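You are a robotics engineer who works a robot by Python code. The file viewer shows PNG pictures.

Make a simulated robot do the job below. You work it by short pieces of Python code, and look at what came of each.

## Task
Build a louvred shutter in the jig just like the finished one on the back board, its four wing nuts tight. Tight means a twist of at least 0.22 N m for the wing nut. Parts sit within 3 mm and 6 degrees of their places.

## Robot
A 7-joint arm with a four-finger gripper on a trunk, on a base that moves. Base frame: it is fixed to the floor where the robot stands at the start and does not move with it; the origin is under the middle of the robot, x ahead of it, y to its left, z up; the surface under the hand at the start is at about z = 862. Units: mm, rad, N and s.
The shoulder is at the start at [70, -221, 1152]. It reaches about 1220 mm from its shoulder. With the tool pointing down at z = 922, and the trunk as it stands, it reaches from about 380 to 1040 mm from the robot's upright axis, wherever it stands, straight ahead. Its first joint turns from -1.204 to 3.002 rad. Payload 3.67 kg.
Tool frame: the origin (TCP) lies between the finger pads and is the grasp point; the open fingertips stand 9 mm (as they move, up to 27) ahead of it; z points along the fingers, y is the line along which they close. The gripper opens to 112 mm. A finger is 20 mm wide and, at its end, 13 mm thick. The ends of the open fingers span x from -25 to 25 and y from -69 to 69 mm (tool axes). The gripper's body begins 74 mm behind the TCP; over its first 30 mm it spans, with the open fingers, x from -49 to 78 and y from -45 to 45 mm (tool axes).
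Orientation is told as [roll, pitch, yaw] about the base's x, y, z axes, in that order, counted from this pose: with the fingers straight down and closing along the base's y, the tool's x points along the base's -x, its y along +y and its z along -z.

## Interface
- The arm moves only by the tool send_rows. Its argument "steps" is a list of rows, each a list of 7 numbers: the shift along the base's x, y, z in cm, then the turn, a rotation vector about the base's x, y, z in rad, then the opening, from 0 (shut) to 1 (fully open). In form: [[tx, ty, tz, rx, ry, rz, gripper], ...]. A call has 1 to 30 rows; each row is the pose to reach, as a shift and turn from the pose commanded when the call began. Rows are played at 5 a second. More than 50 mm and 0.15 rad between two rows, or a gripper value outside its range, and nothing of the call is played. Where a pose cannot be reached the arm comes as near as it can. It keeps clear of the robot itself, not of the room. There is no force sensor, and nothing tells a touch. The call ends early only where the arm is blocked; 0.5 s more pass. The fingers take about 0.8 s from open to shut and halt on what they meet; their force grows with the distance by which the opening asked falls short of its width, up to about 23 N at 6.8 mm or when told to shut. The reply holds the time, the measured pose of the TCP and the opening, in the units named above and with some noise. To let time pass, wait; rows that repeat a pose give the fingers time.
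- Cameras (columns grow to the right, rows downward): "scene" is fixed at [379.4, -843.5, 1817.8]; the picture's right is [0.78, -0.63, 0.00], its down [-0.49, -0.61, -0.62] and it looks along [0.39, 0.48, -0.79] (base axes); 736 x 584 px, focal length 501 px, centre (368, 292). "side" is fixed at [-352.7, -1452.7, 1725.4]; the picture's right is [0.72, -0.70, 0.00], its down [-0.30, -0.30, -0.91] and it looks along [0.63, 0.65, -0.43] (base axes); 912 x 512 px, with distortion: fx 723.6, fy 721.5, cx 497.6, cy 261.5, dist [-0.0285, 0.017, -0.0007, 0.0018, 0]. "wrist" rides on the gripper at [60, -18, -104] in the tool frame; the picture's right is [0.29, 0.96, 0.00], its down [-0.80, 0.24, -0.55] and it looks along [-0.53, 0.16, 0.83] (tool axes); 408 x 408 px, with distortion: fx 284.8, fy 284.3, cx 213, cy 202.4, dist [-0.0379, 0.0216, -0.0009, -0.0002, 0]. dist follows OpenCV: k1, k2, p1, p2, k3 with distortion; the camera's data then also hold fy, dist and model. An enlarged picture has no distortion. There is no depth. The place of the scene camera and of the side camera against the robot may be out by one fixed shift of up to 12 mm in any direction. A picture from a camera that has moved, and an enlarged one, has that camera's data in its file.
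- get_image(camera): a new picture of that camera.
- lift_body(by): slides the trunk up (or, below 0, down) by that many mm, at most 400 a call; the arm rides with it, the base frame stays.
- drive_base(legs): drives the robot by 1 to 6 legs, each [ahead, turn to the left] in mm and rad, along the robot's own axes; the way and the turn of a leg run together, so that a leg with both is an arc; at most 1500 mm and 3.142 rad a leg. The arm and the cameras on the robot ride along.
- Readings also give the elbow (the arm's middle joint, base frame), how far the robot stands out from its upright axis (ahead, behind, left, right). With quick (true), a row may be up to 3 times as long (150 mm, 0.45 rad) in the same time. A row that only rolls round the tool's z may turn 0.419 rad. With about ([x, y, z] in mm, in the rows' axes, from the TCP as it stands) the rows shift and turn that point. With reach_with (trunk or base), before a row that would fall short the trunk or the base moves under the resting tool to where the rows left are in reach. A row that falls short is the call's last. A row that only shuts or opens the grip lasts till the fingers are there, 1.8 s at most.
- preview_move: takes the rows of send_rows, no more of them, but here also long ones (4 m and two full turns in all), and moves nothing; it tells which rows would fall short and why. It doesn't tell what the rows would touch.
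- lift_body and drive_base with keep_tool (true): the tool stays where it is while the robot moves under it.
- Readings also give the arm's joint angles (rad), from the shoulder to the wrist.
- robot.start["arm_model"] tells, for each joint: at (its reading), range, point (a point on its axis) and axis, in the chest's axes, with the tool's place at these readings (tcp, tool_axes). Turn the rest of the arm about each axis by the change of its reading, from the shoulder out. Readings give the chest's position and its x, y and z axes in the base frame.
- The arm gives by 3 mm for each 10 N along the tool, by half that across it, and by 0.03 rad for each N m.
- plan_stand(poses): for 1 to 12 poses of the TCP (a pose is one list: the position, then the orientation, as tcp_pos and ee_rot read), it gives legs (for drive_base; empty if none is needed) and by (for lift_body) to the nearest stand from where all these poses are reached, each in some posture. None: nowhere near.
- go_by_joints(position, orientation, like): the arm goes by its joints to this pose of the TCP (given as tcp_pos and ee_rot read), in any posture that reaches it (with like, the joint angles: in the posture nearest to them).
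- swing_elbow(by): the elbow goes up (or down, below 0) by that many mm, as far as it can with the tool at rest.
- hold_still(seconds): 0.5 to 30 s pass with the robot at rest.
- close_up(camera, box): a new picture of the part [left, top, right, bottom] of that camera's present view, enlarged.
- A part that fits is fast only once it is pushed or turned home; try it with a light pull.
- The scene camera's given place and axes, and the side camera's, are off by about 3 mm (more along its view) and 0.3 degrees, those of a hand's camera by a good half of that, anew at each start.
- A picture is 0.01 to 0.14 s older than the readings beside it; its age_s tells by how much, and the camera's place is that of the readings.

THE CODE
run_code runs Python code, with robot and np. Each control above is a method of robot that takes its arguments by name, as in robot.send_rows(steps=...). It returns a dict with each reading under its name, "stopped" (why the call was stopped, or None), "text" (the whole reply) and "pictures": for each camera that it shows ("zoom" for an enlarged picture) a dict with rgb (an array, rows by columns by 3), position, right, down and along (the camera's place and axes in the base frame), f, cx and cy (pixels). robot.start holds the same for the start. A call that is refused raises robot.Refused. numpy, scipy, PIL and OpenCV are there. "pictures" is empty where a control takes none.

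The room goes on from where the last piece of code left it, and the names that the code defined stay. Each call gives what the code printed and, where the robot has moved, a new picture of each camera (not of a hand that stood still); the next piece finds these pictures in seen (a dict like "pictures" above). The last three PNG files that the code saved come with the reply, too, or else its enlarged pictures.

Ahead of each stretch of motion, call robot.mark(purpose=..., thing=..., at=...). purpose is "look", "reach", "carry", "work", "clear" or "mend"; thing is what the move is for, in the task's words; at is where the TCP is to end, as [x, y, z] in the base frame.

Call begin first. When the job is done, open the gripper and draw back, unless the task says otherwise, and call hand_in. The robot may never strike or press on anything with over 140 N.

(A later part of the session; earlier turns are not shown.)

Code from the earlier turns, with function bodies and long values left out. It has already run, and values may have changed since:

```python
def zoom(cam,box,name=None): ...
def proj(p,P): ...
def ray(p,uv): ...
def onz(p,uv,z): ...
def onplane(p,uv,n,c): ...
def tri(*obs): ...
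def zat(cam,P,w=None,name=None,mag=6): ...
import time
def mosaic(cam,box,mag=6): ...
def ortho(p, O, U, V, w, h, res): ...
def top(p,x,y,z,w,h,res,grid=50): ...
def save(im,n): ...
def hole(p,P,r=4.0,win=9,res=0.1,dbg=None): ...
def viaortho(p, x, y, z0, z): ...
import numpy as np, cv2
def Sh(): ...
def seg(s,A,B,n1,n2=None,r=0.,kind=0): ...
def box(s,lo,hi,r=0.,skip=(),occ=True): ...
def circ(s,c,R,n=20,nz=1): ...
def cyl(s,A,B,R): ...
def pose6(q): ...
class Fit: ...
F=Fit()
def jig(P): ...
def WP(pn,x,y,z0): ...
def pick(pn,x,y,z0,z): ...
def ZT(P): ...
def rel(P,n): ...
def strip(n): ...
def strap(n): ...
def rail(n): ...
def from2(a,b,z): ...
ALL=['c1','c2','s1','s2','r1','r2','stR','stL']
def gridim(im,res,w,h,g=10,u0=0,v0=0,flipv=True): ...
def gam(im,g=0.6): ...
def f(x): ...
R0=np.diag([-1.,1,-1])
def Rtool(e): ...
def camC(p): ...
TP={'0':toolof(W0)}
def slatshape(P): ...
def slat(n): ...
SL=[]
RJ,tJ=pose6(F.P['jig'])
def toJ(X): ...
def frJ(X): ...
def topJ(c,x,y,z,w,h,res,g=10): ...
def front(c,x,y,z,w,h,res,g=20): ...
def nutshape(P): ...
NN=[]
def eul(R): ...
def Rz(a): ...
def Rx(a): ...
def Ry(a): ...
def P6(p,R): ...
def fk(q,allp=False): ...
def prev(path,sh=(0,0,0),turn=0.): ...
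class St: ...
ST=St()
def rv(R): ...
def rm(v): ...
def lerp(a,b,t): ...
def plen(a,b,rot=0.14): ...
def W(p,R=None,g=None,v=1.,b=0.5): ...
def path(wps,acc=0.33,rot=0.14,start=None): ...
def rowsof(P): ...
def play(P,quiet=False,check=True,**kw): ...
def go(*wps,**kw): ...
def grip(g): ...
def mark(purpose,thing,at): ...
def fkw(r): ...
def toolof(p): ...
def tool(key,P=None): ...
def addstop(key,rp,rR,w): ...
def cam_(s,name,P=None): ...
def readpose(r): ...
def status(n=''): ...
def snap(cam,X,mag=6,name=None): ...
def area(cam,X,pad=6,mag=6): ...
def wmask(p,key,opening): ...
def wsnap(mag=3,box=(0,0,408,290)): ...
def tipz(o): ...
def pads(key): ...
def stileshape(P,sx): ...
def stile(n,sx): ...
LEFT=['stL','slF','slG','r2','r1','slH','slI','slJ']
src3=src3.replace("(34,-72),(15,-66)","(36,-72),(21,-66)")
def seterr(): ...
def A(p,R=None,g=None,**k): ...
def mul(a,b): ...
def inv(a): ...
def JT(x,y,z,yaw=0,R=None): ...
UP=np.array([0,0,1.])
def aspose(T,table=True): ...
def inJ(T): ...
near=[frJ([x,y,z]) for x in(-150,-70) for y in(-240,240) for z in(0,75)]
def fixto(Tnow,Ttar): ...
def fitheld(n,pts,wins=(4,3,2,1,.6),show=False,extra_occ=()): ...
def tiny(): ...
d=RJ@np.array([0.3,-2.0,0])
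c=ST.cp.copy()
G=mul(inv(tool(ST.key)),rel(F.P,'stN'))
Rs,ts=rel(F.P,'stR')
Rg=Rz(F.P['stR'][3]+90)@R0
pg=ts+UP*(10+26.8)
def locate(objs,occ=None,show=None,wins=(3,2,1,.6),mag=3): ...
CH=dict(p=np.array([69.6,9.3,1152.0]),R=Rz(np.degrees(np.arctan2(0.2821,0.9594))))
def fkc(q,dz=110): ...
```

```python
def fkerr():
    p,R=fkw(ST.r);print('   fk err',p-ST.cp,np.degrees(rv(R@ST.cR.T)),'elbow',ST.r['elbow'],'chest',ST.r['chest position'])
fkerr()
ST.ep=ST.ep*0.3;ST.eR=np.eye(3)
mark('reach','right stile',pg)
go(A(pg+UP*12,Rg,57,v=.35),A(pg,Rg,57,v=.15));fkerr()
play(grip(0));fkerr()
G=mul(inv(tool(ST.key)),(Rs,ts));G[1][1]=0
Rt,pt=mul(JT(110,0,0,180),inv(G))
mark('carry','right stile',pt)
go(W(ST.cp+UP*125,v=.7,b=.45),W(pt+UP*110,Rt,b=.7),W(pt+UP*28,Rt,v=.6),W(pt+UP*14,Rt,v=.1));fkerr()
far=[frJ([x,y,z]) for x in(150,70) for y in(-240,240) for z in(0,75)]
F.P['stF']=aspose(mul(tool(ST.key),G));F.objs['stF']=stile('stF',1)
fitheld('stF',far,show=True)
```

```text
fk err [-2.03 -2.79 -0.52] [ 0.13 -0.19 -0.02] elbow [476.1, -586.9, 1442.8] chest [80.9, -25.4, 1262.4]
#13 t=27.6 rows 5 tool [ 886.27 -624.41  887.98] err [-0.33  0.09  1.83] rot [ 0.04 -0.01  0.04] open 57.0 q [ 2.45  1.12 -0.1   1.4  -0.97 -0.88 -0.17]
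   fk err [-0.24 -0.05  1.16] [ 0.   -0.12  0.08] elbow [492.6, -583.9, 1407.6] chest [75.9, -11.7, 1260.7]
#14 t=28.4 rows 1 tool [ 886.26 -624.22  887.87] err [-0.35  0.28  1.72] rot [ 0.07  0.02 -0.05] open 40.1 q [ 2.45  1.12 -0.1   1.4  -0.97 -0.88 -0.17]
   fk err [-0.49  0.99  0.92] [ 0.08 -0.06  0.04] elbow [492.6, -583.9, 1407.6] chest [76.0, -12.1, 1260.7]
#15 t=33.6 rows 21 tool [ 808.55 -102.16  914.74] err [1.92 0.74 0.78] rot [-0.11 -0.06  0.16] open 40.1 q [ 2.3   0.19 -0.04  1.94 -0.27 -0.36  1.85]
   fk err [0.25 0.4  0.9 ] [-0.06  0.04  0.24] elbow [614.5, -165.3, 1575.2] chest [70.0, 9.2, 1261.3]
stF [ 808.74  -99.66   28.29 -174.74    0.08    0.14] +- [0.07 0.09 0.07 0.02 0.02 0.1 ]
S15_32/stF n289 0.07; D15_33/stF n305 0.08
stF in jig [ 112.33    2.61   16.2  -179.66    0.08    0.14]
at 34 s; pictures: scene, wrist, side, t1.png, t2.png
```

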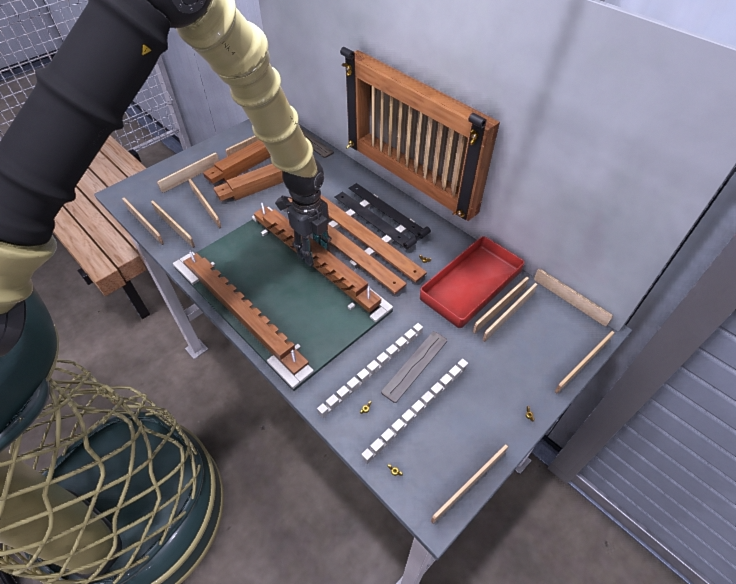

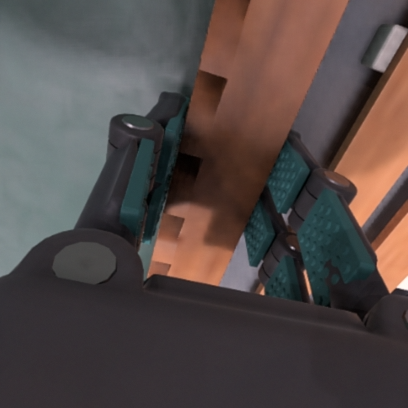

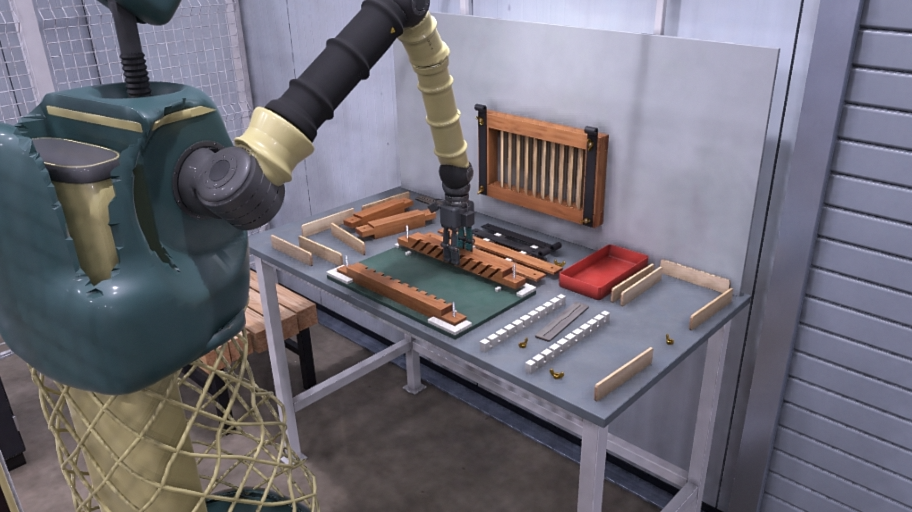

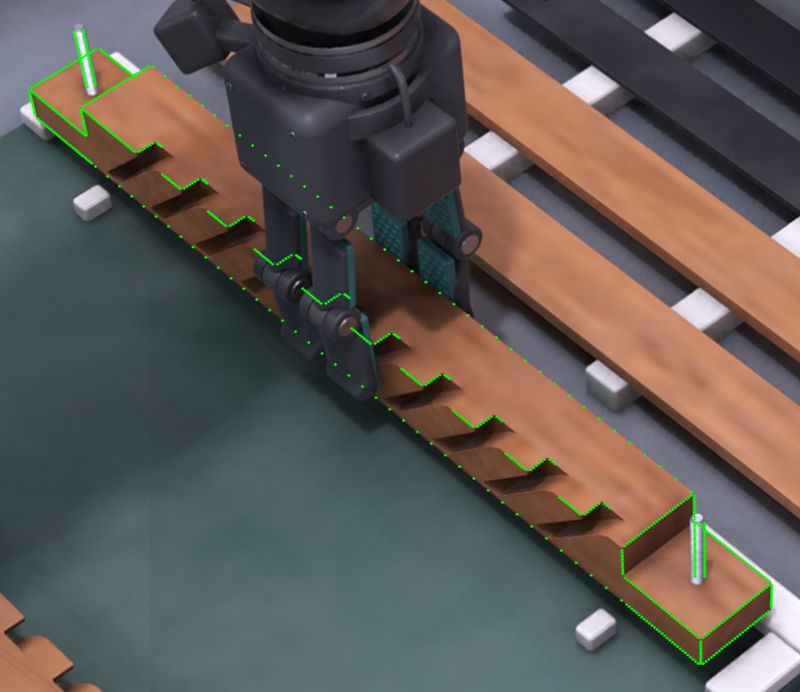

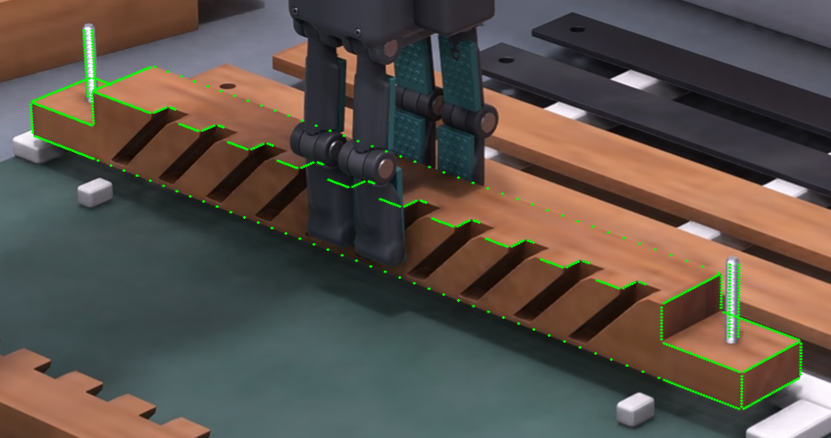

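```python
SD15=[k for k in F.pics if k.startswith(('S15','D15'))]
def addstop(key,rp,rR,w,r=None):
    R,p=toolof(w); pp=0.7*rp+0.3*(p-CB); RR=rm(0.5*rv(R@rR.T))@rR
    TP[key]=(RR,pp); F.P['T'+key]=np.zeros(6); F.prior['T'+key]=(np.zeros(6),[.6,.6,.6,.06,.06,.06]); return R,p
D=np.array([L['wp']-L['rp'] for L in ST.log]);CB=D.mean(0);print('cam-read',CB,D.std(0))
for k in('0','2','12','15'):
    old=tool(k);L=[l for l in ST.log if l['n']==int(k)]
    if L: pp=0.7*L[0]['rp']+0.3*(L[0]['wp']-CB)
    else: pp={'0':np.array([626.4,-108.5,1125.0]),'2':np.array([833.6,493.0,958.8])}[k]
    TP[k]=(TP[k][0],pp);F.P['T'+k][:3]=old[1]-pp;F.prior['T'+k]=(np.zeros(6),[.5,.5,.5,.06,.06,.06])
wn=wsnap(3)
F.solve([(wn,o) for o in('stF','c1','c2')],['T15'],wins=(4,3,2,1,.6),step=2,occ=['stF','c1','c2'])
F.P['g15']=np.array([40.,26.8]);F.prior['g15']=(np.array([40.,26.8]),[.5,1]);F.objs['pad15']=pads('15')
F.solve([('S0','n3'),('D0','n3')],[('n3',[0,1,3])],wins=(1,),verbose=False);F.P['n3'][3]=-29
F.solve([('S0','n3'),('D0','n3'),('W12','n3')],[('n3',[0,1,3])],wins=(1.5,1,.6),step=1.5)
prs=[(p,o) for p in('S0','D0') for o in ['c1','c2','s1','s2','r1','r2','stR','stL','jig','slA','slB','slI','n3']]+[(p,o) for p in('S2','D2') for o in('stL','r2','r1','slG','slF')]+[(p,'stF') for p in SD15]
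prs+=[('W0',o) for o in('jig','c1','c2')]+[('W0n','pad0'),('W2n','pad2')]+[('W2',o) for o in LEFT[:4]]+[('W12','stR'),('W12','n3')]+[('W15',o) for o in('stF','c1','c2')]
free=[(n,[0,1,3]) for n in ALL+['slA','slB','slI','slG','slF','n3']]+['jig','stF']+[(n,[2]) for n in ALL[:4]]+['stripdim','raildim','stiledim','jigdim',('slotdim',[0,1,2]),'cam_side','cam_scene','shift','cam_wrist','paddim','T0','T2','T12','T15','g0','g2']
OCC=ALL+SL
t=time.time()
# occlusion only among things that were there together
_s=Fit.samples
def samples2(s,pn,on,occ=(),step=4.,crease=True):
    if occ=='auto': occ=[] if on.startswith('pad') else (['stF','c1','c2'] if '15' in pn[:3] else OCC)
    return _s(s,pn,on,occ,step,crease)
Fit.samples=samples2
F.solve(prs,free,wins=(1,.7),occ='auto',step=4);print(time.time()-t);tiny()
```

```text
cam-read [ 1.49 -0.66 -1.58] [0.72 0.73 0.89]
T15 [ 0.6   0.89 -0.14  0.   -0.02  0.  ] +- [0.11 0.16 0.22 0.06 0.05 0.05]
W15/stF n44 0.08; W15/c1 n13 0.08; W15/c2 n3 0.05
n3 [ 910.03 -711.7     0.    -28.94    0.      0.  ] +- [0.06 0.06 0.26]
S0/n3 n82 0.09; D0/n3 n86 0.18; W12/n3 n64 0.18
c1 [897.82 -89.92  16.11   4.9    0.     0.  ] +- [0.33 0.3  0.04 0.1 ]
c2 [960.42 -94.57  16.08   4.91   0.     0.  ] +- [0.34 0.31 0.04 0.11]
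s1 [1018.16  -66.54   16.03    4.92    0.      0.  ] +- [0.35 0.34 0.05 0.12]
s2 [1071.93  -61.87   15.96    4.9     0.      0.  ] +- [0.36 0.36 0.05 0.13]
r1 [866.28 252.25   0.   -97.16   0.     0.  ] +- [0.38 0.3  0.04]
r2 [880.02 362.11   0.   -83.77   0.     0.  ] +- [0.42 0.32 0.04]
stR [ 885.69 -625.64    0.    -78.18    0.      0.  ] +- [0.46 0.32 0.04]
stL [833.26 490.14   0.   -80.55   0.     0.  ] +- [0.47 0.33 0.04]
slA [1090.73 -709.99    0.    -87.7     0.      0.  ] +- [0.54 0.37 0.04]
slB [ 713.59 -732.41    0.    -88.43    0.      0.  ] +- [0.52 0.34 0.04]
slI [590.25 246.26   0.     5.07   0.     0.  ] +- [0.38 0.38 0.05]
slG [725.53 415.82   0.   -85.55   0.     0.  ] +- [0.44 0.34 0.07]
slF [950.14 421.7    0.   -87.49   0.     0.  ] +- [0.45 0.34 0.07]
n3 [ 909.64 -712.13    0.    -28.9     0.      0.  ] +- [0.49 0.35 0.39]
jig [ 696.99 -112.12  862.45    4.9 ] +- [0.32 0.29 0.63 0.03]
stF [ 808.73  -99.99   28.29 -174.76    0.06    0.19] +- [0.33 0.29 0.08 0.04 0.02 0.11]
stripdim [439.22  39.7    7.2  395.78   3.81  -0.  ] +- [0.18 0.07 0.06 0.18 0.04 0.07]
raildim [259.5   43.16  43.22 178.57  18.19  35.21 219.97   3.77] +- [0.11 0.06 0.04 0.1  0.05 0.04 0.13 0.04]
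stiledim [439.55  39.67  35.4  351.47  17.39 397.67   1.91  56.15  -0.39] +- [ 0.16  0.04  0.04  0.15  0.05  0.17  0.04 10.    0.06]
jigdim [130.84 149.54 150.35 239.32  92.22 220.82  74.34  89.05 164.36 173.53   9.76   1.51  12.08   9.79] +- [0.08 0.06 0.12 0.1  0.11 0.12 0.11 0.11 0.14 0.14 0.13 0.16 0.09 0.17]
slotdim [-134.84   31.98   10.55   17.  ] +- [0.11 0.02 0.06]
cam_side [-0.56  0.78 -0.68 -0.03 -0.02  0.18] +- [1.92 1.92 1.9  0.01 0.01 0.03]
cam_scene [ 1.22 -0.87 -0.92  0.14  0.14 -0.01] +- [1.9  1.9  1.9  0.01 0.02 0.03]
shift [ 2.63 -0.34 -6.38] +- [2.   1.97 1.99]
cam_wrist [-2.69 -1.47 -1.75  0.09 -0.02  0.05] +- [0.25 0.16 0.56 0.05 0.06 0.05]
paddim [ 4.84 25.11  0.45  4.    9.   45.  ] +- [0.1  0.13 0.19 1.   0.4  1.96]
T0 [ 0.05 -0.01  0.32 -0.01  0.01 -0.03] +- [0.31 0.33 0.3  0.05 0.05 0.04]
T2 [-0.36 -0.01 -0.37  0.02 -0.02  0.01] +- [0.42 0.33 0.31 0.05 0.05 0.04]
T12 [-0.38 -0.27 -0.1  -0.01  0.    0.  ] +- [0.4  0.33 0.32 0.06 0.06 0.05]
T15 [ 0.67  0.29  0.2  -0.   -0.01  0.01] +- [0.3  0.37 0.35 0.06 0.06 0.06]
g0 [111.99   9.02] +- [0.18 0.29]
g2 [59.95 24.87] +- [0.22 0.62]
S0/c1 n193 0.05; S0/c2 n191 0.05; S0/s1 n176 0.08; S0/s2 n167 0.05; S0/r1 n192 0.04; S0/r2 n195 0.08; S0/stR n316 0.08; S0/stL n249 0.06; S0/jig n533 0.08; S0/slA n150 0.05; S0/slB n154 0.06; S0/slI n152 0.07; S0/n3 n53 0.10; D0/c1 n193 0.07; D0/c2 n192 0.07; D0/s1 n182 0.12; D0/s2 n177 0.16; D0/r1 n302 0.10; D0/r2 n230 0.08; D0/stR n300 0.09; D0/stL n230 0.09; D0/jig n493 0.13; D0/slA n154 0.03; D0/slB n154 0.04; D0/slI n138 0.13; D0/n3 n51 0.21; S2/stL n281 0.05; S2/r2 n290 0.07; S2/r1 n299 0.05; S2/slG n145 0.13; S2/slF n109 0.12; D2/stL n223 0.07; D2/r2 n245 0.08; D2/r1 n301 0.11; D2/slG n134 0.21; D2/slF n99 0.15; S15_32/stF n289 0.06; D15_33/stF n302 0.06; W0/jig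 n154 0.10; W0/c1 n128 0.06; W0/c2 n80 0.06; W0n/pad0 n88 0.12; W2n/pad2 n90 0.22; W2/stL n57 0.07; W2/slF n9 0.23; W2/slG n30 0.11; W2/r2 n102 0.09; W12/stR n56 0.13; W12/n3 n45 0.16; W15/stF n24 0.08; W15/c1 n13 0.07; W15/c2 n3 0.01
17.858985424041748
at 34 s; pictures: t1.png
```

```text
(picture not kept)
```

```python
rest=[n for n in SL+NN if n not in('slA','slB','slI','slG','slF','n3')]
F.solve([(p,o) for p in('S0','D0') for o in rest],[(n,[0,1,3]) for n in rest],wins=(1,.7),occ=OCC,step=2.5,verbose=False)
RJ,tJ=pose6(F.P['jig']);zt=ZT(F.P)
print(inJ(rel(F.P,'stF')))
pc,Rc=fixto(rel(F.P,'stF'),JT(110,-0.3,0,180))
G=mul(inv(tool(ST.key)),rel(F.P,'stF'))
go(W(pc+UP*13,Rc,v=.04,b=.3),W(pc+UP*7.5,Rc,v=.04));fkerr()
F.P['stF']=aspose(mul(tool(ST.key),G));fitheld('stF',far);tiny()
```

```text
[ 112.37    2.54   16.2  -179.65    0.06    0.19]
#16 t=35.2 rows 6 tool [ 804.41 -105.68  908.52] err [-0.22  0.28  3.26] rot [-0.17 -0.01  0.12] open 40.1 q [ 2.29  0.19 -0.05  1.95 -0.27 -0.34  1.85]
   fk err [-0.67  0.05  3.25] [-0.26 -0.08  0.14] elbow [619.0, -163.8, 1572.6] chest [69.6, 9.1, 1261.4]
stF [ 805.06 -102.78   21.84 -175.27   -0.01   -0.1 ] +- [0.07 0.09 0.07 0.02 0.02 0.1 ]
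S16_36/stF n289 0.06; D16_37/stF n300 0.07
stF in jig [108.48   0.08   9.76 179.84  -0.01  -0.1 ]
at 35 s; pictures: scene, wrist, side, t1.png
```

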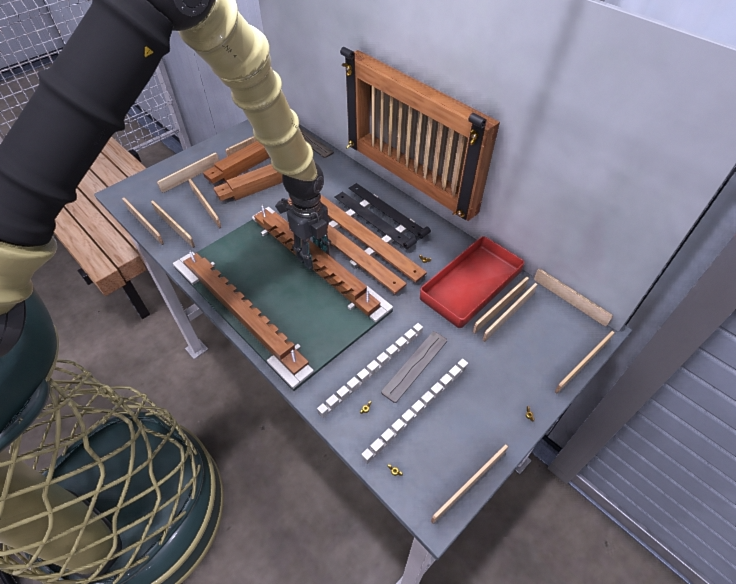

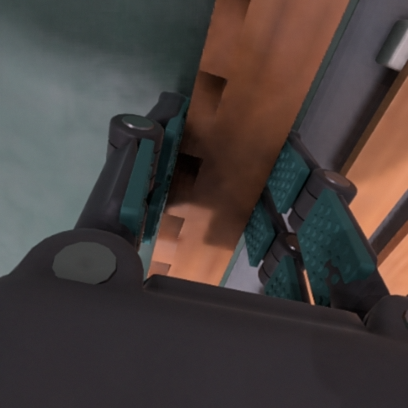

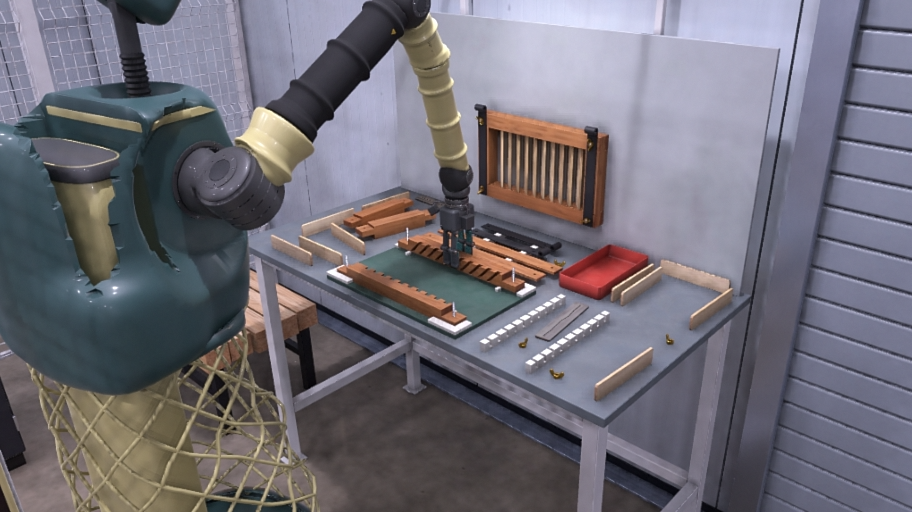

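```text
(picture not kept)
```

```python
for k in('15',):
    L=[l for l in ST.log if l['n']==int(k)][0];print('err15',tool(k)[1]-L['cp'])
Tt=mul(rel(F.P,'stF'),inv(G));print('err16',Tt[1]-ST.cp,np.degrees(rv(Tt[0]@ST.cR.T)))
d=RJ@np.array([1.4,-0.4,0]);c=ST.cp.copy();Rc=Rz(0.12)@ST.cR
mark('mend','right stile',c+d-UP*7)
go(W(c+UP*2.2+d*0.3,v=.04,b=.3),W(c+d+UP*1.8,Rc,v=.03,b=.3),W(c+d-UP*1.5,Rc,v=.03));fkerr()
F.P['stF']=aspose(mul(tool(ST.key),G));fitheld('stF',far);tiny()
```

```text
err15 [2.12 1.22 1.52]
err16 [0.63 1.46 3.78] [-0.11  0.03 -0.  ]
#17 t=36.3 rows 5 tool [ 805.65 -105.29  905.88] err [-0.41  0.95  2.13] rot [-0.57  0.06 -0.07] open 40.1 q [ 2.29  0.18 -0.05  1.94 -0.26 -0.35  1.85]
   fk err [0.9  1.4  3.35] [-0.56 -0.01 -0.09] elbow [619.3, -160.7, 1570.8] chest [71.4, 9.9, 1261.9]
stF [ 806.08 -103.06   19.04 -175.33    0.92   -0.45] +- [0.07 0.09 0.07 0.02 0.02 0.1 ]
S17_38/stF n288 0.05; D17_39/stF n300 0.05
stF in jig [109.47  -0.3    6.96 179.78   0.92  -0.45]
at 36 s; pictures: scene, wrist, side, t1.png
```

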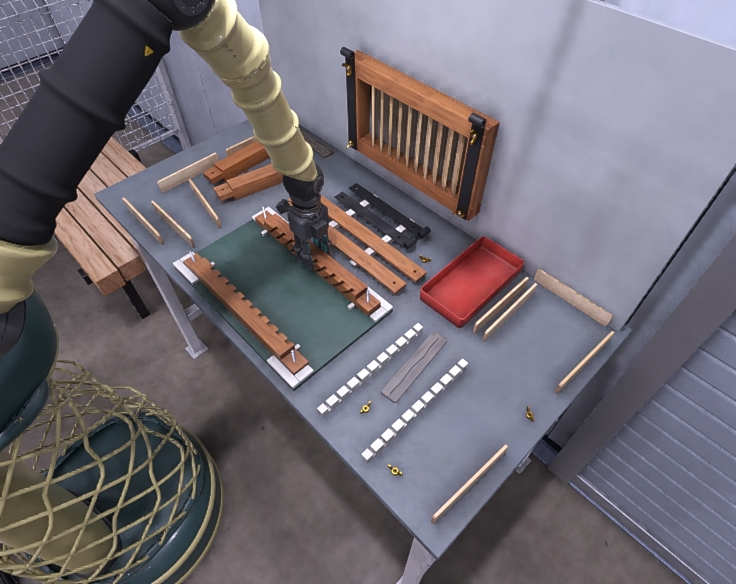

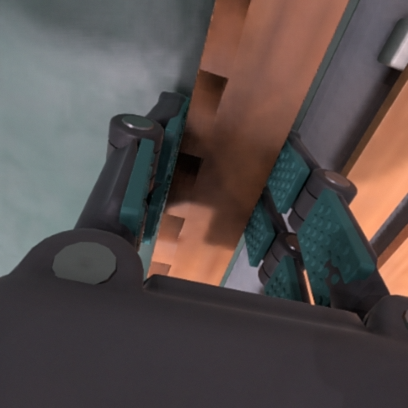

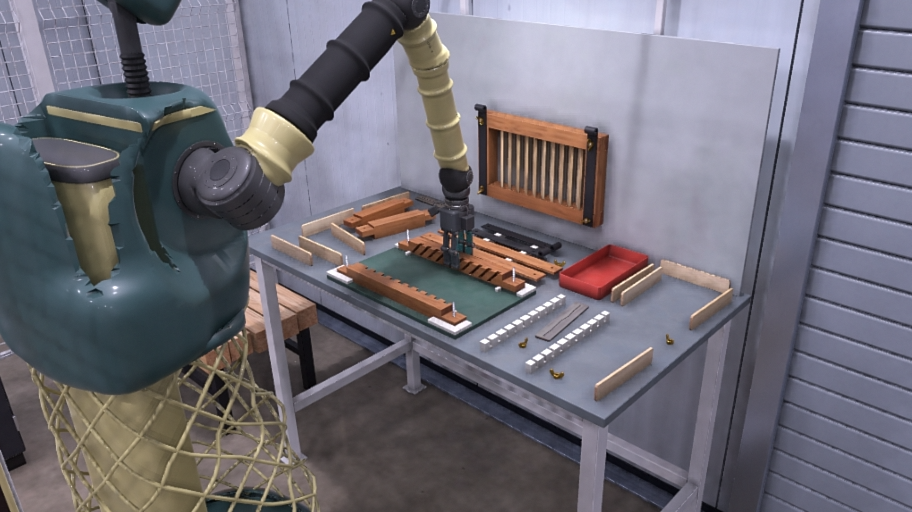

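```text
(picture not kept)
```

```python
d=RJ@np.array([0.8,0,0]);c=ST.cp.copy();R1=Rz(0.55)@ST.cR;R2=Rz(0.25)@ST.cR
go(W(c+d+UP*0.8,R1,v=.02,b=.2),W(c+d-UP*2,R1,v=.04),W(c+d*0.7-UP*6,R2,v=.05));fkerr()
F.P['stF']=aspose(mul(tool(ST.key),G));fitheld('stF',far);tiny()
```

```text
#18 t=37.9 rows 7 tool [ 806.32 -106.21  904.5 ] err [-0.3  -0.02  6.75] rot [ 0.16 -0.24  0.12] open 40.1 q [ 2.28  0.2  -0.05  1.94 -0.27 -0.34  1.84]
   fk err [-2.13 -0.45  6.38] [ 0.08 -0.2   0.08] elbow [621.2, -169.0, 1564.0] chest [67.8, 8.9, 1262.3]
stF [ 806.73 -103.59   16.94 -174.96    1.29    0.2 ] +- [0.07 0.09 0.07 0.02 0.02 0.1 ]
S18_40/stF n288 0.05; D18_41/stF n299 0.06
stF in jig [ 110.07   -0.87    4.86 -179.85    1.29    0.2 ]
at 38 s; pictures: scene, wrist, side, t1.png
```

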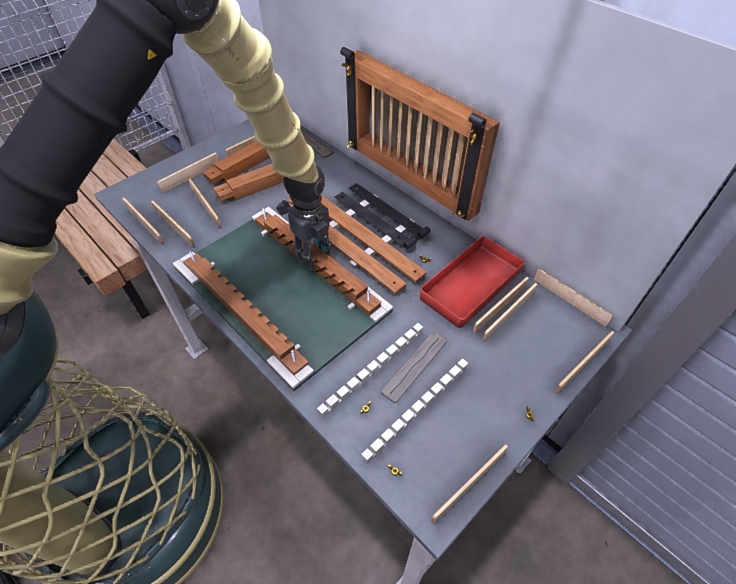

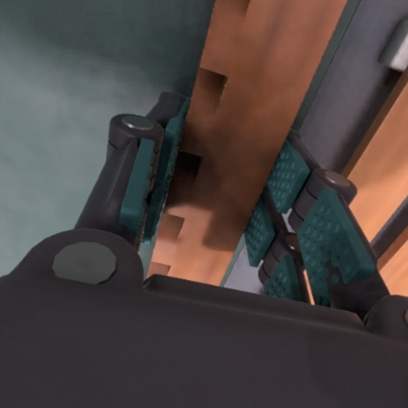

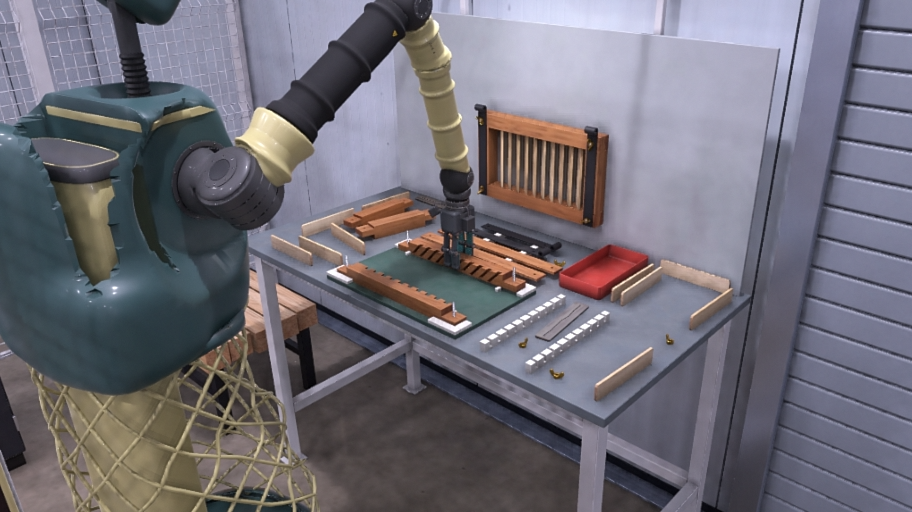

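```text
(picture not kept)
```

```python
d=RJ@np.array([-0.1,1.2,0]);c=ST.cp.copy();R1=Rz(-0.12)@ST.cR
go(W(c+UP*4.6,v=.05,b=.2),W(c+d+UP*4.8,R1,v=.02,b=.2),W(c+d+UP*0.6,R1,v=.03));fkerr()
F.P['stF']=aspose(mul(tool(ST.key),G));fitheld('stF',far);tiny()
```

```text
#19 t=39.5 rows 7 tool [ 805.65 -105.11  899.9 ] err [-0.77 -0.11  1.55] rot [0.4  0.01 0.06] open 40.1 q [ 2.27  0.2  -0.04  1.94 -0.26 -0.33  1.84]
   fk err [-2.31  0.41  1.6 ] [ 0.47 -0.02  0.13] elbow [625.7, -168.6, 1565.5] chest [68.9, 9.0, 1261.9]
stF [ 806.26 -102.17   13.19 -175.07    0.3     0.09] +- [0.07 0.09 0.07 0.02 0.02 0.1 ]
S19_42/stF n276 0.06; D19_43/stF n293 0.06
stF in jig [ 109.72    0.58    1.1  -179.97    0.3     0.09]
at 39 s; pictures: scene, wrist, side, t1.png
```

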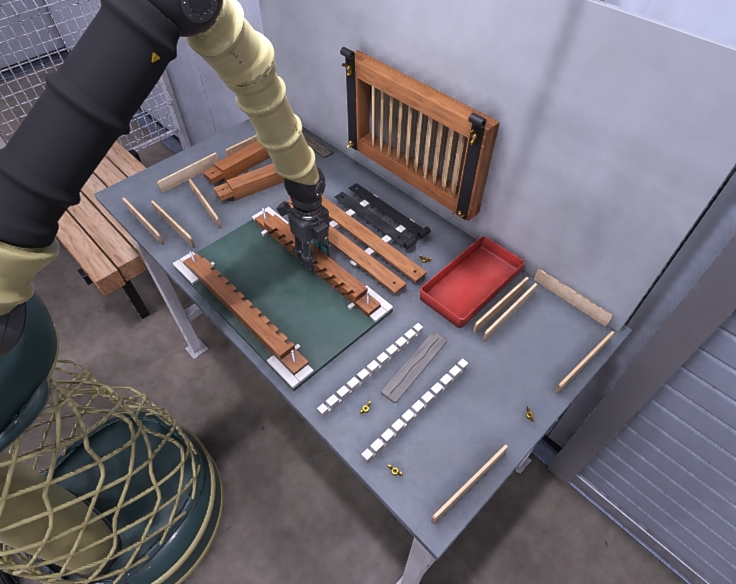

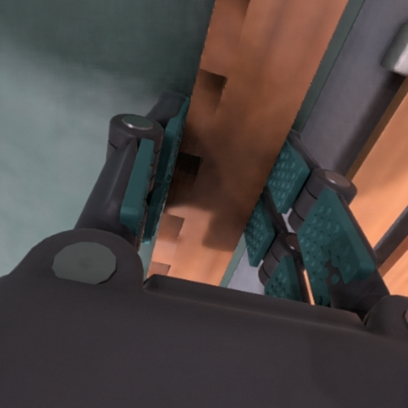

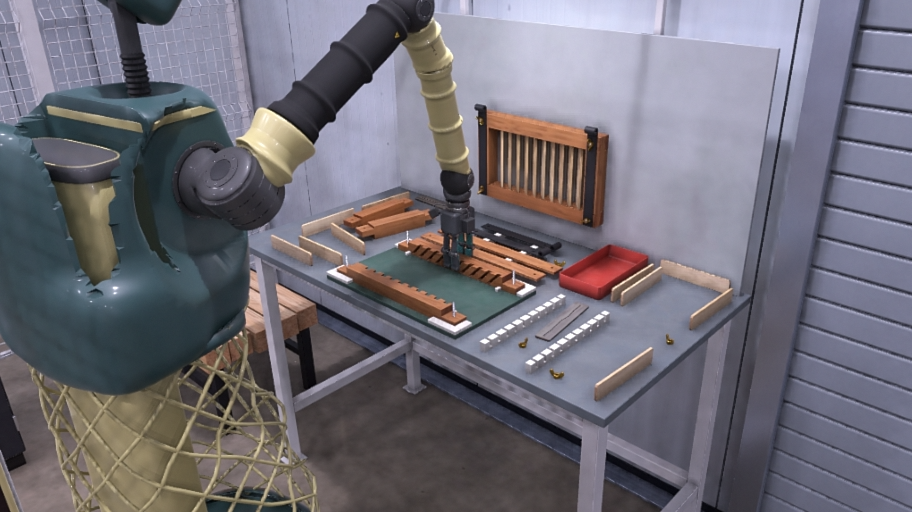

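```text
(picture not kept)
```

```python
E0=np.array([0.2,0.6,0.9])   # mean of (true pose - commanded pose) after slow moves
def C(p,R=None,g=None,**k): return W(np.array(p)-E0,R,g,**k)
mark('clear','right stile',ST.cp+UP*60)
play(grip(57),quiet=True)
Rs,ts=rel(F.P,'r2');Rg=Rz(F.P['r2'][3]+90)@R0;pg=ts+UP*(18+26.6)
mark('reach','left rail',pg)
go(W(ST.cp+UP*115,b=.5),C(pg+UP*105,Rg,58,b=.7),C(pg+UP*42,Rg,v=.5),C(pg+UP*34,Rg,v=.1));fkerr()
locate(['r2','slF','slG','r1'],show=600)
sF,dF=fitheld('stF',far,wins=(1.5,1,.6));sN,dN=fitheld('stN',near,wins=(1.5,1,.6))
R,t=rel(F.P,'stF');ims=[]
for c in(F.cam(dF),F.cam(sF)):
    ims.append(gridim(gam(ortho(c,t+R@[19.85,110,18],R[:,1],-R[:,2],130,46,0.1)),0.1,130,46,5,110,18))
save(np.vstack(ims),'t2.png')
```

```text
#21 t=44.4 rows 19 tool [880.32 361.16 927.77] err [ 0.5  -0.35 -0.29] rot [ 0.09 -0.09  0.18] open 56.9 q [ 1.94 -0.12  0.55  1.15 -0.6  -0.92  0.89]
   fk err [-0.41 -0.82  0.17] [ 0.06 -0.15  0.13] elbow [647.6, 35.2, 1416.5] chest [68.6, 9.5, 1261.6]
T21 [-0.19  0.16  0.46  0.05  0.01 -0.02] +- [0.08 0.07 0.1  0.05 0.05 0.03]
W21/r2 n101 0.11; W21/slF n61 0.07; W21/slG n40 0.13; W21/r1 n115 0.12
err [ 0.3  -0.19  0.17] [ 0.14 -0.08  0.16]
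stF [ 806.31 -102.16   11.92 -175.04   -0.01    0.12] +- [0.07 0.09 0.07 0.02 0.02 0.1 ]
S21_46/stF n305 0.06; D21_47/stF n302 0.08
stF in jig [ 109.77    0.59   -0.16 -179.94   -0.01    0.12]
stN [ 587.87 -121.8    11.92 -175.05   -0.      0.09] +- [0.06 0.09 0.07 0.01 0.02 0.1 ]
S21_48/stN n302 0.07; D21_49/stN n274 0.07
stN in jig [-109.54   -0.33   -0.16 -179.95   -0.      0.09]
at 44 s; pictures: scene, wrist, side, t1.png, t2.png
```

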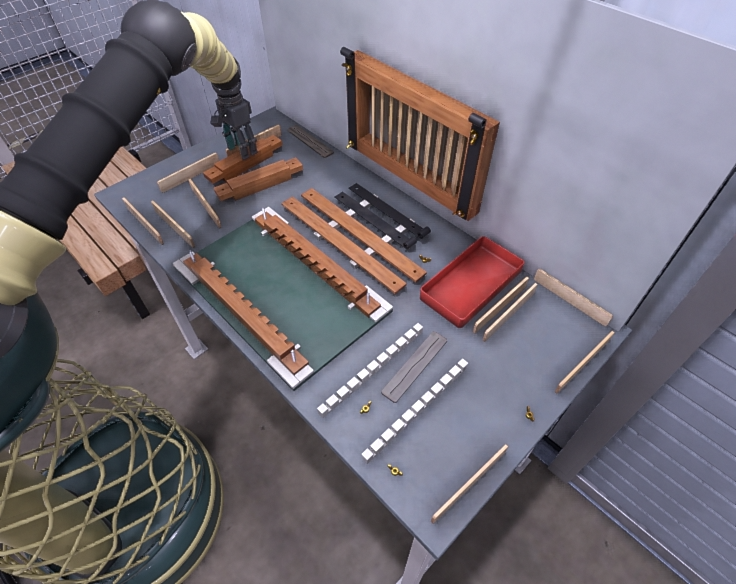

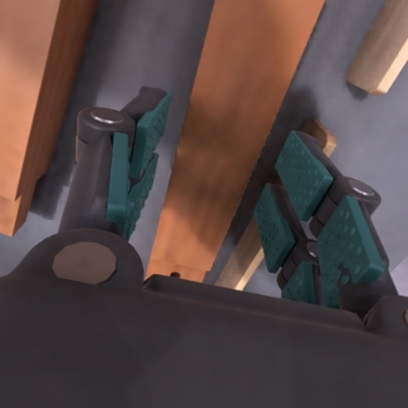

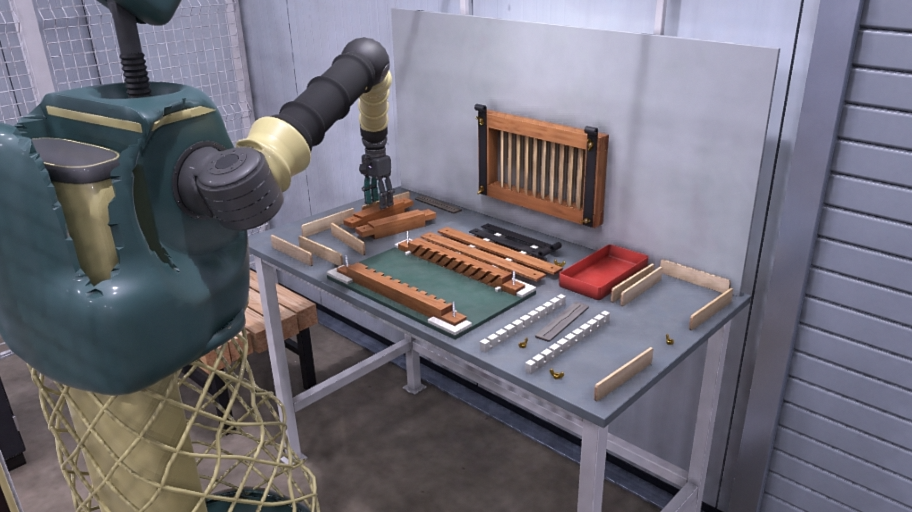

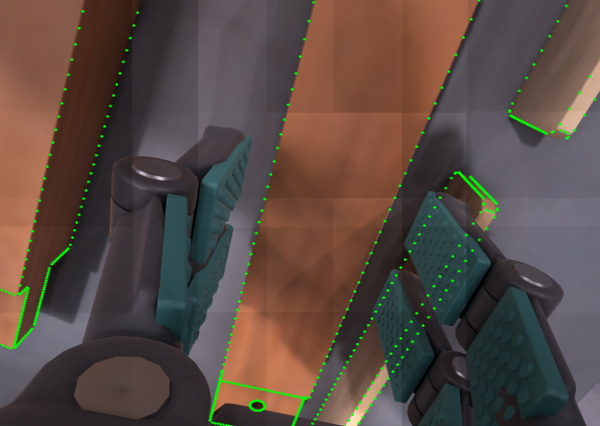

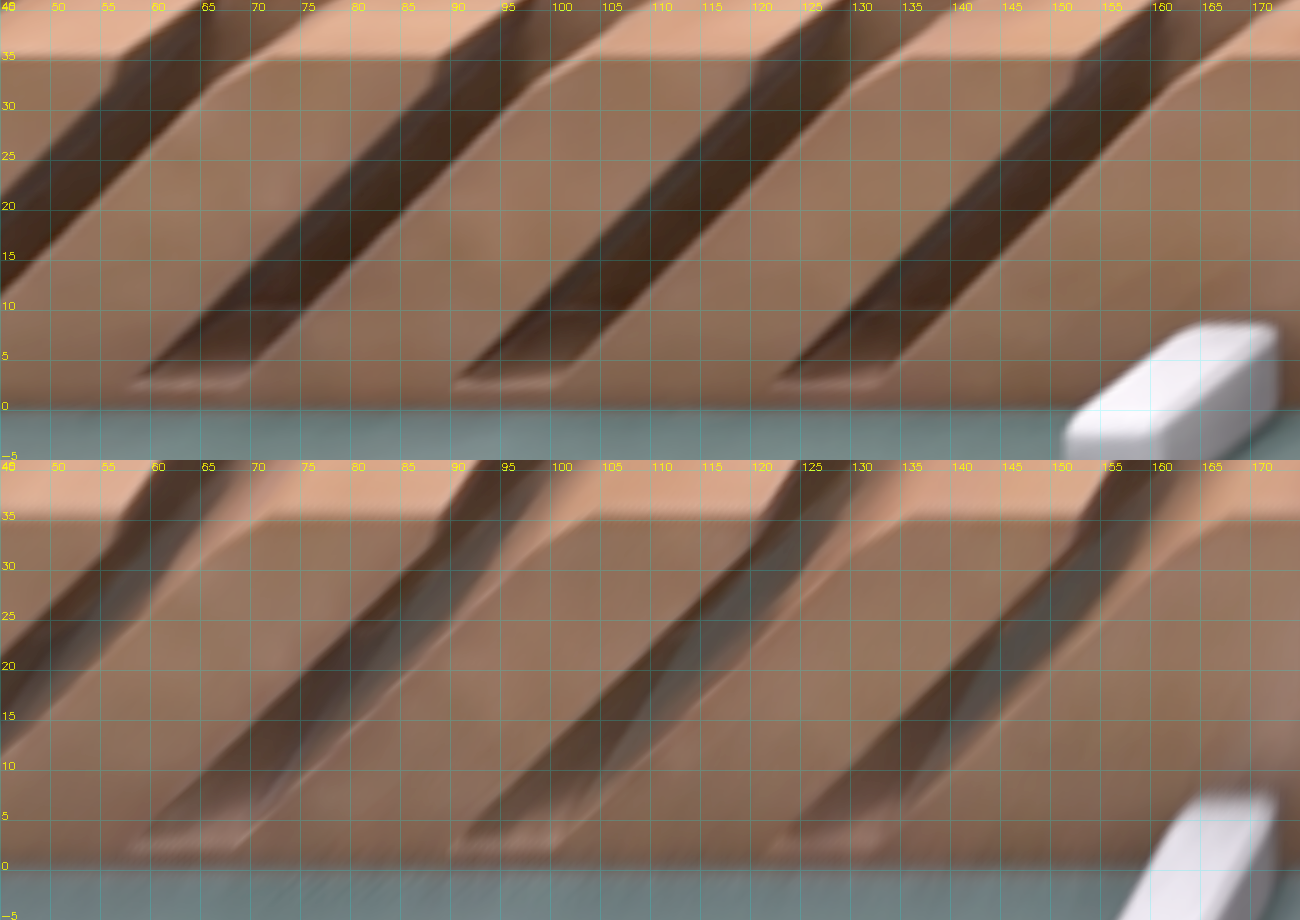

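```python
def studview(c,X,w=16,z0=14,z1=62,res=0.1):
    v=X-c['position'];v[2]=0;v/=np.linalg.norm(v);u=np.array([v[1],-v[0],0])
    O=np.array([X[0],X[1],tJ[2]+(z0+z1)/2])
    return gridim(ortho(c,O,u,[0,0,-1],w,z1-z0,res),res,w,z1-z0,3,0,(z0+z1)/2)
ims=[]
for n,(a,b) in(('stF',(sF,dF)),('stN',(sN,dN))):
    R,t=rel(F.P,n)
    for k in(-1,1):
        X=t+R@[0,k*198,0]
        ims+= [studview(F.cam(a),X.copy()),studview(F.cam(b),X.copy())]
save(np.hstack(ims),'t1.png')
```

```text
at 44 s; pictures: t1.png
```

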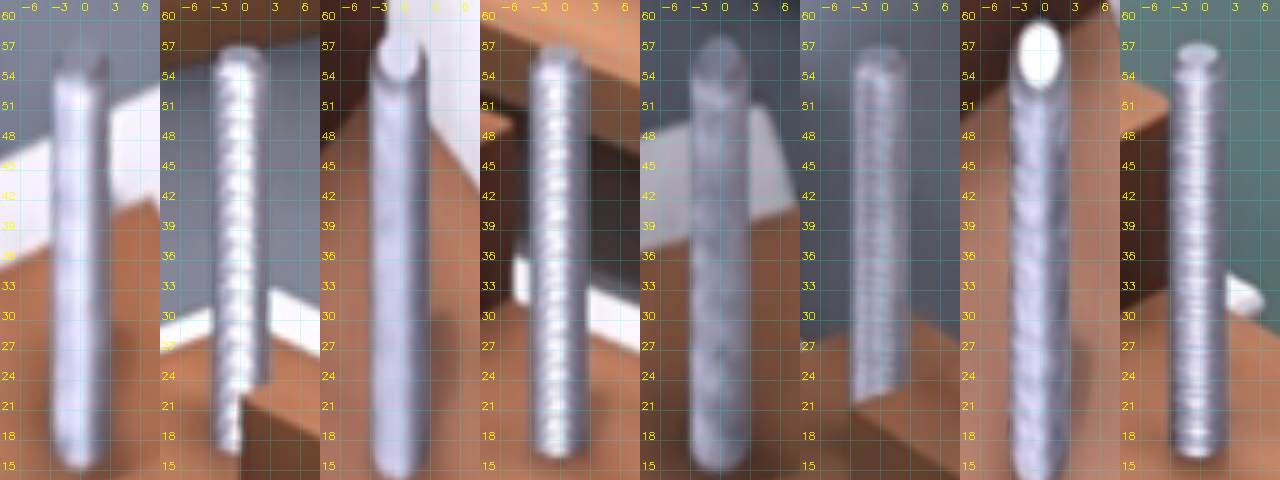

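```python
src3=src3.replace("; cyl(s,np.array([hx*sx,k*hs/2,z1+1]),np.array([hx*sx,k*hs/2,sh-1]),sr)","");exec(src3)
def addstop(key,rp,rR,w,r=None):
    R,p=toolof(w); pp=0.7*rp+0.3*(p-CB); RR=rm(0.5*rv(R@rR.T))@rR
    TP[key]=(RR,pp); F.P['T'+key]=np.zeros(6); F.prior['T'+key]=(np.zeros(6),[.6,.6,.6,.06,.06,.06]); return R,p
src3=src3.replace("def addstop(","def addstop_old(")
def stud(name):
    R,t=rel(F.P,'stF' if name[0]=='F' else 'stN');return t+R@[0,-198 if name[1]=='L' else 198,0]
def span(a,b,z):
    """pose whose local +y runs from stud a to stud b, z above the jig's board"""
    a,b=stud(a),stud(b);d=b-a;c=(a+b)/2;return Rz(np.degrees(np.arctan2(-d[0],d[1]))),np.array([c[0],c[1],tJ[2]+z])
print({k:toJ(stud(k)) for k in('FL','FR','NL','NR')})
mark('reach','left rail',pg)
P=path([C(pg+UP*8,Rg,v=.3),C(pg,Rg,v=.12)]);P.append((P[-1][0],P[-1][1],0));play(P)
G=mul(inv((Rg,pg)),(Rs,ts))
TT=span('NL','FL',0);Rt,pt=mul(TT,inv(G))
mark('carry','left rail',pt)
go(W(ST.cp+UP*100,v=.7,b=.45),C(pt+UP*90,Rt,b=.7),C(pt+UP*54,Rt,v=.5),C(pt+UP*43,Rt,v=.08));fkerr()
F.P['rL']=aspose(mul(tool(ST.key),G));F.objs['rL']=rail('rL')
left=[frJ([x,y,z]) for x in(150,-150) for y in(160,240) for z in(0,100)]
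fitheld('rL',left,show=True);print('target',inJ(TT))
wn=wsnap(3);F.solve([(wn,o) for o in('rL','stF','stN','jig')],['T'+ST.key],wins=(3,2,1,.6),step=2,occ=['rL','stF','stN']);seterr()
```

```text
{'FL': array([109.56, 198.59,  -0.11]), 'FR': array([ 109.99, -197.41,   -0.21]), 'NL': array([-109.72,  197.67,   -0.15]), 'NR': array([-109.36, -198.33,   -0.17])}
#22 t=46.4 rows 5 tool [879.78 361.27 895.98] err [-0.04 -0.24  1.92] rot [ 0.18 -0.07  0.22] open 43.3 q [ 1.89 -0.13  0.54  1.14 -0.62 -0.9   0.9 ]
#23 t=50.0 rows 15 tool [679.77  84.38 950.71] err [-0.02 -0.3   1.56] rot [-0.17 -0.2   0.24] open 43.3 q [ 2.36  0.07  0.32  2.11 -0.79 -0.39  1.12]
   fk err [1.33 0.68 1.81] [-0.11 -0.12  0.28] elbow [582.3, -99.9, 1606.4] chest [71.0, 9.1, 1262.6]
rL [681.07  84.44  54.71 -84.7   -0.01  -0.27] +- [0.07 0.13 0.08 0.04 0.03 0.1 ]
S23_50/rL n285 0.12; D23_51/rL n285 0.06
rL in jig [  0.93 197.2   42.62 -89.6   -0.01  -0.27]
target [ -0.08 198.13   0.   -89.76   0.     0.  ]
T23 [-0.12  0.17 -0.03  0.    0.01 -0.01] +- [0.35 0.16 0.36 0.06 0.06 0.05]
W23/rL n20 0.04; W23/stF n14 0.05
err [-0.14 -0.13  1.53] [-0.16 -0.19  0.23]
at 50 s; pictures: scene, wrist, side, t1.png, t2.png
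```

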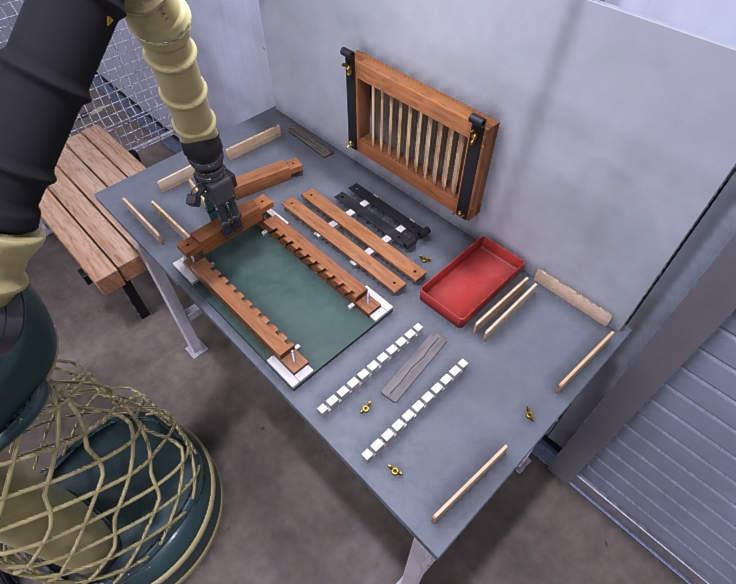

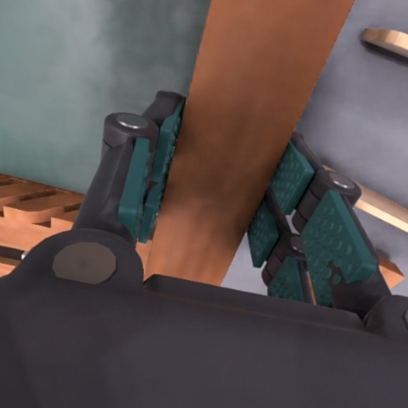

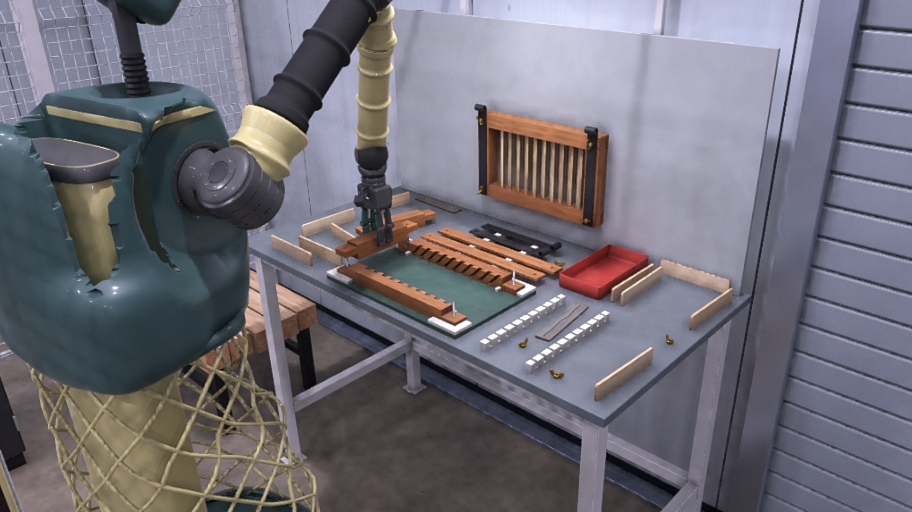

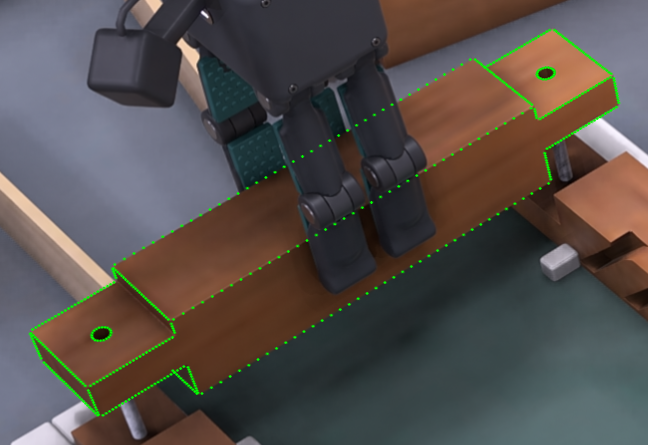

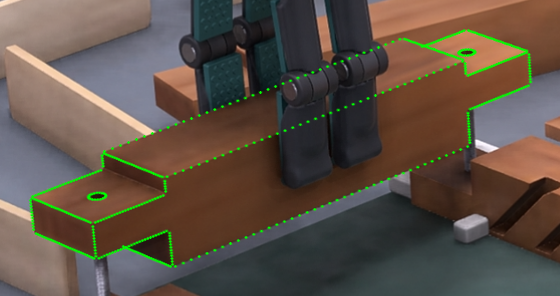

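```python
G=mul(inv(tool(ST.key)),rel(F.P,'rL'))
pc,Rc=fixto(rel(F.P,'rL'),(TT[0],TT[1]+RJ@[0,0.15,0]))
go(W(pc+UP*40,Rc,v=.04,b=.3),W(pc+UP*35,Rc,v=.05),W(pc+UP*20,Rc,v=.12));fkerr()
F.P['rL']=aspose(mul(tool(ST.key),G));fitheld('rL',left);tiny()
```

```text
#24 t=52.0 rows 7 tool [677.5   84.78 927.67] err [-1.21 -0.67  1.14] rot [ 0.07 -0.18  0.01] open 43.3 q [ 2.33  0.05  0.29  2.11 -0.8  -0.34  1.14]
   fk err [ 0.82 -1.52  2.77] [ 0.02 -0.22  0.04] elbow [590.9, -84.6, 1592.8] chest [71.0, 9.0, 1262.6]
rL [679.05  84.76  32.57 -85.04   0.05   0.25] +- [0.07 0.14 0.09 0.04 0.03 0.1 ]
S24_54/rL n274 0.14; D24_55/rL n273 0.09
rL in jig [ -1.06 197.69  20.49 -89.93   0.05   0.25]
at 52 s; pictures: scene, wrist, side, t1.png
```

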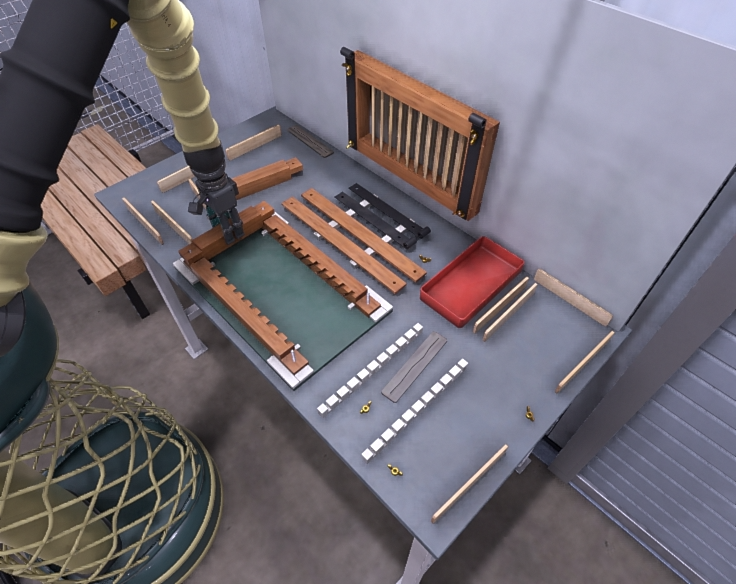

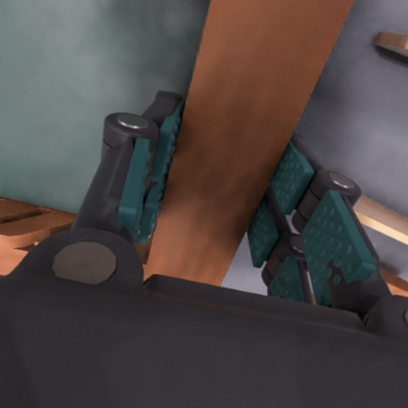

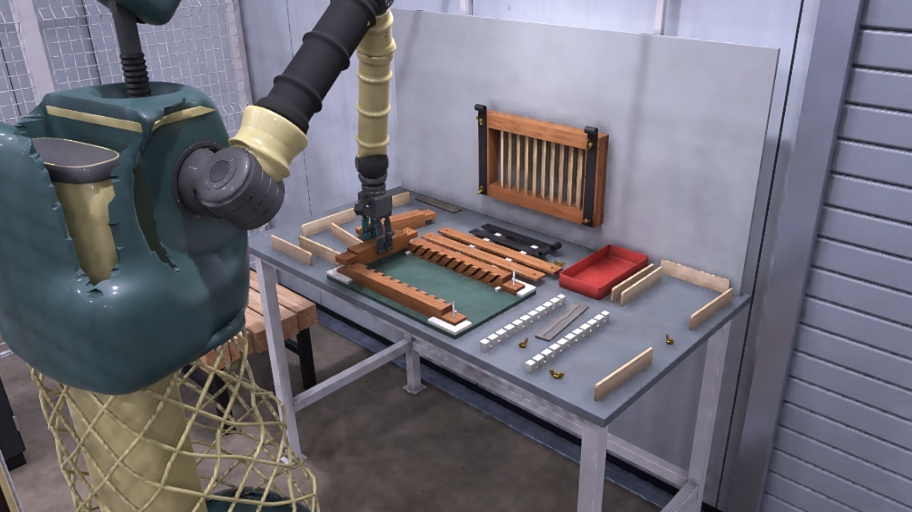

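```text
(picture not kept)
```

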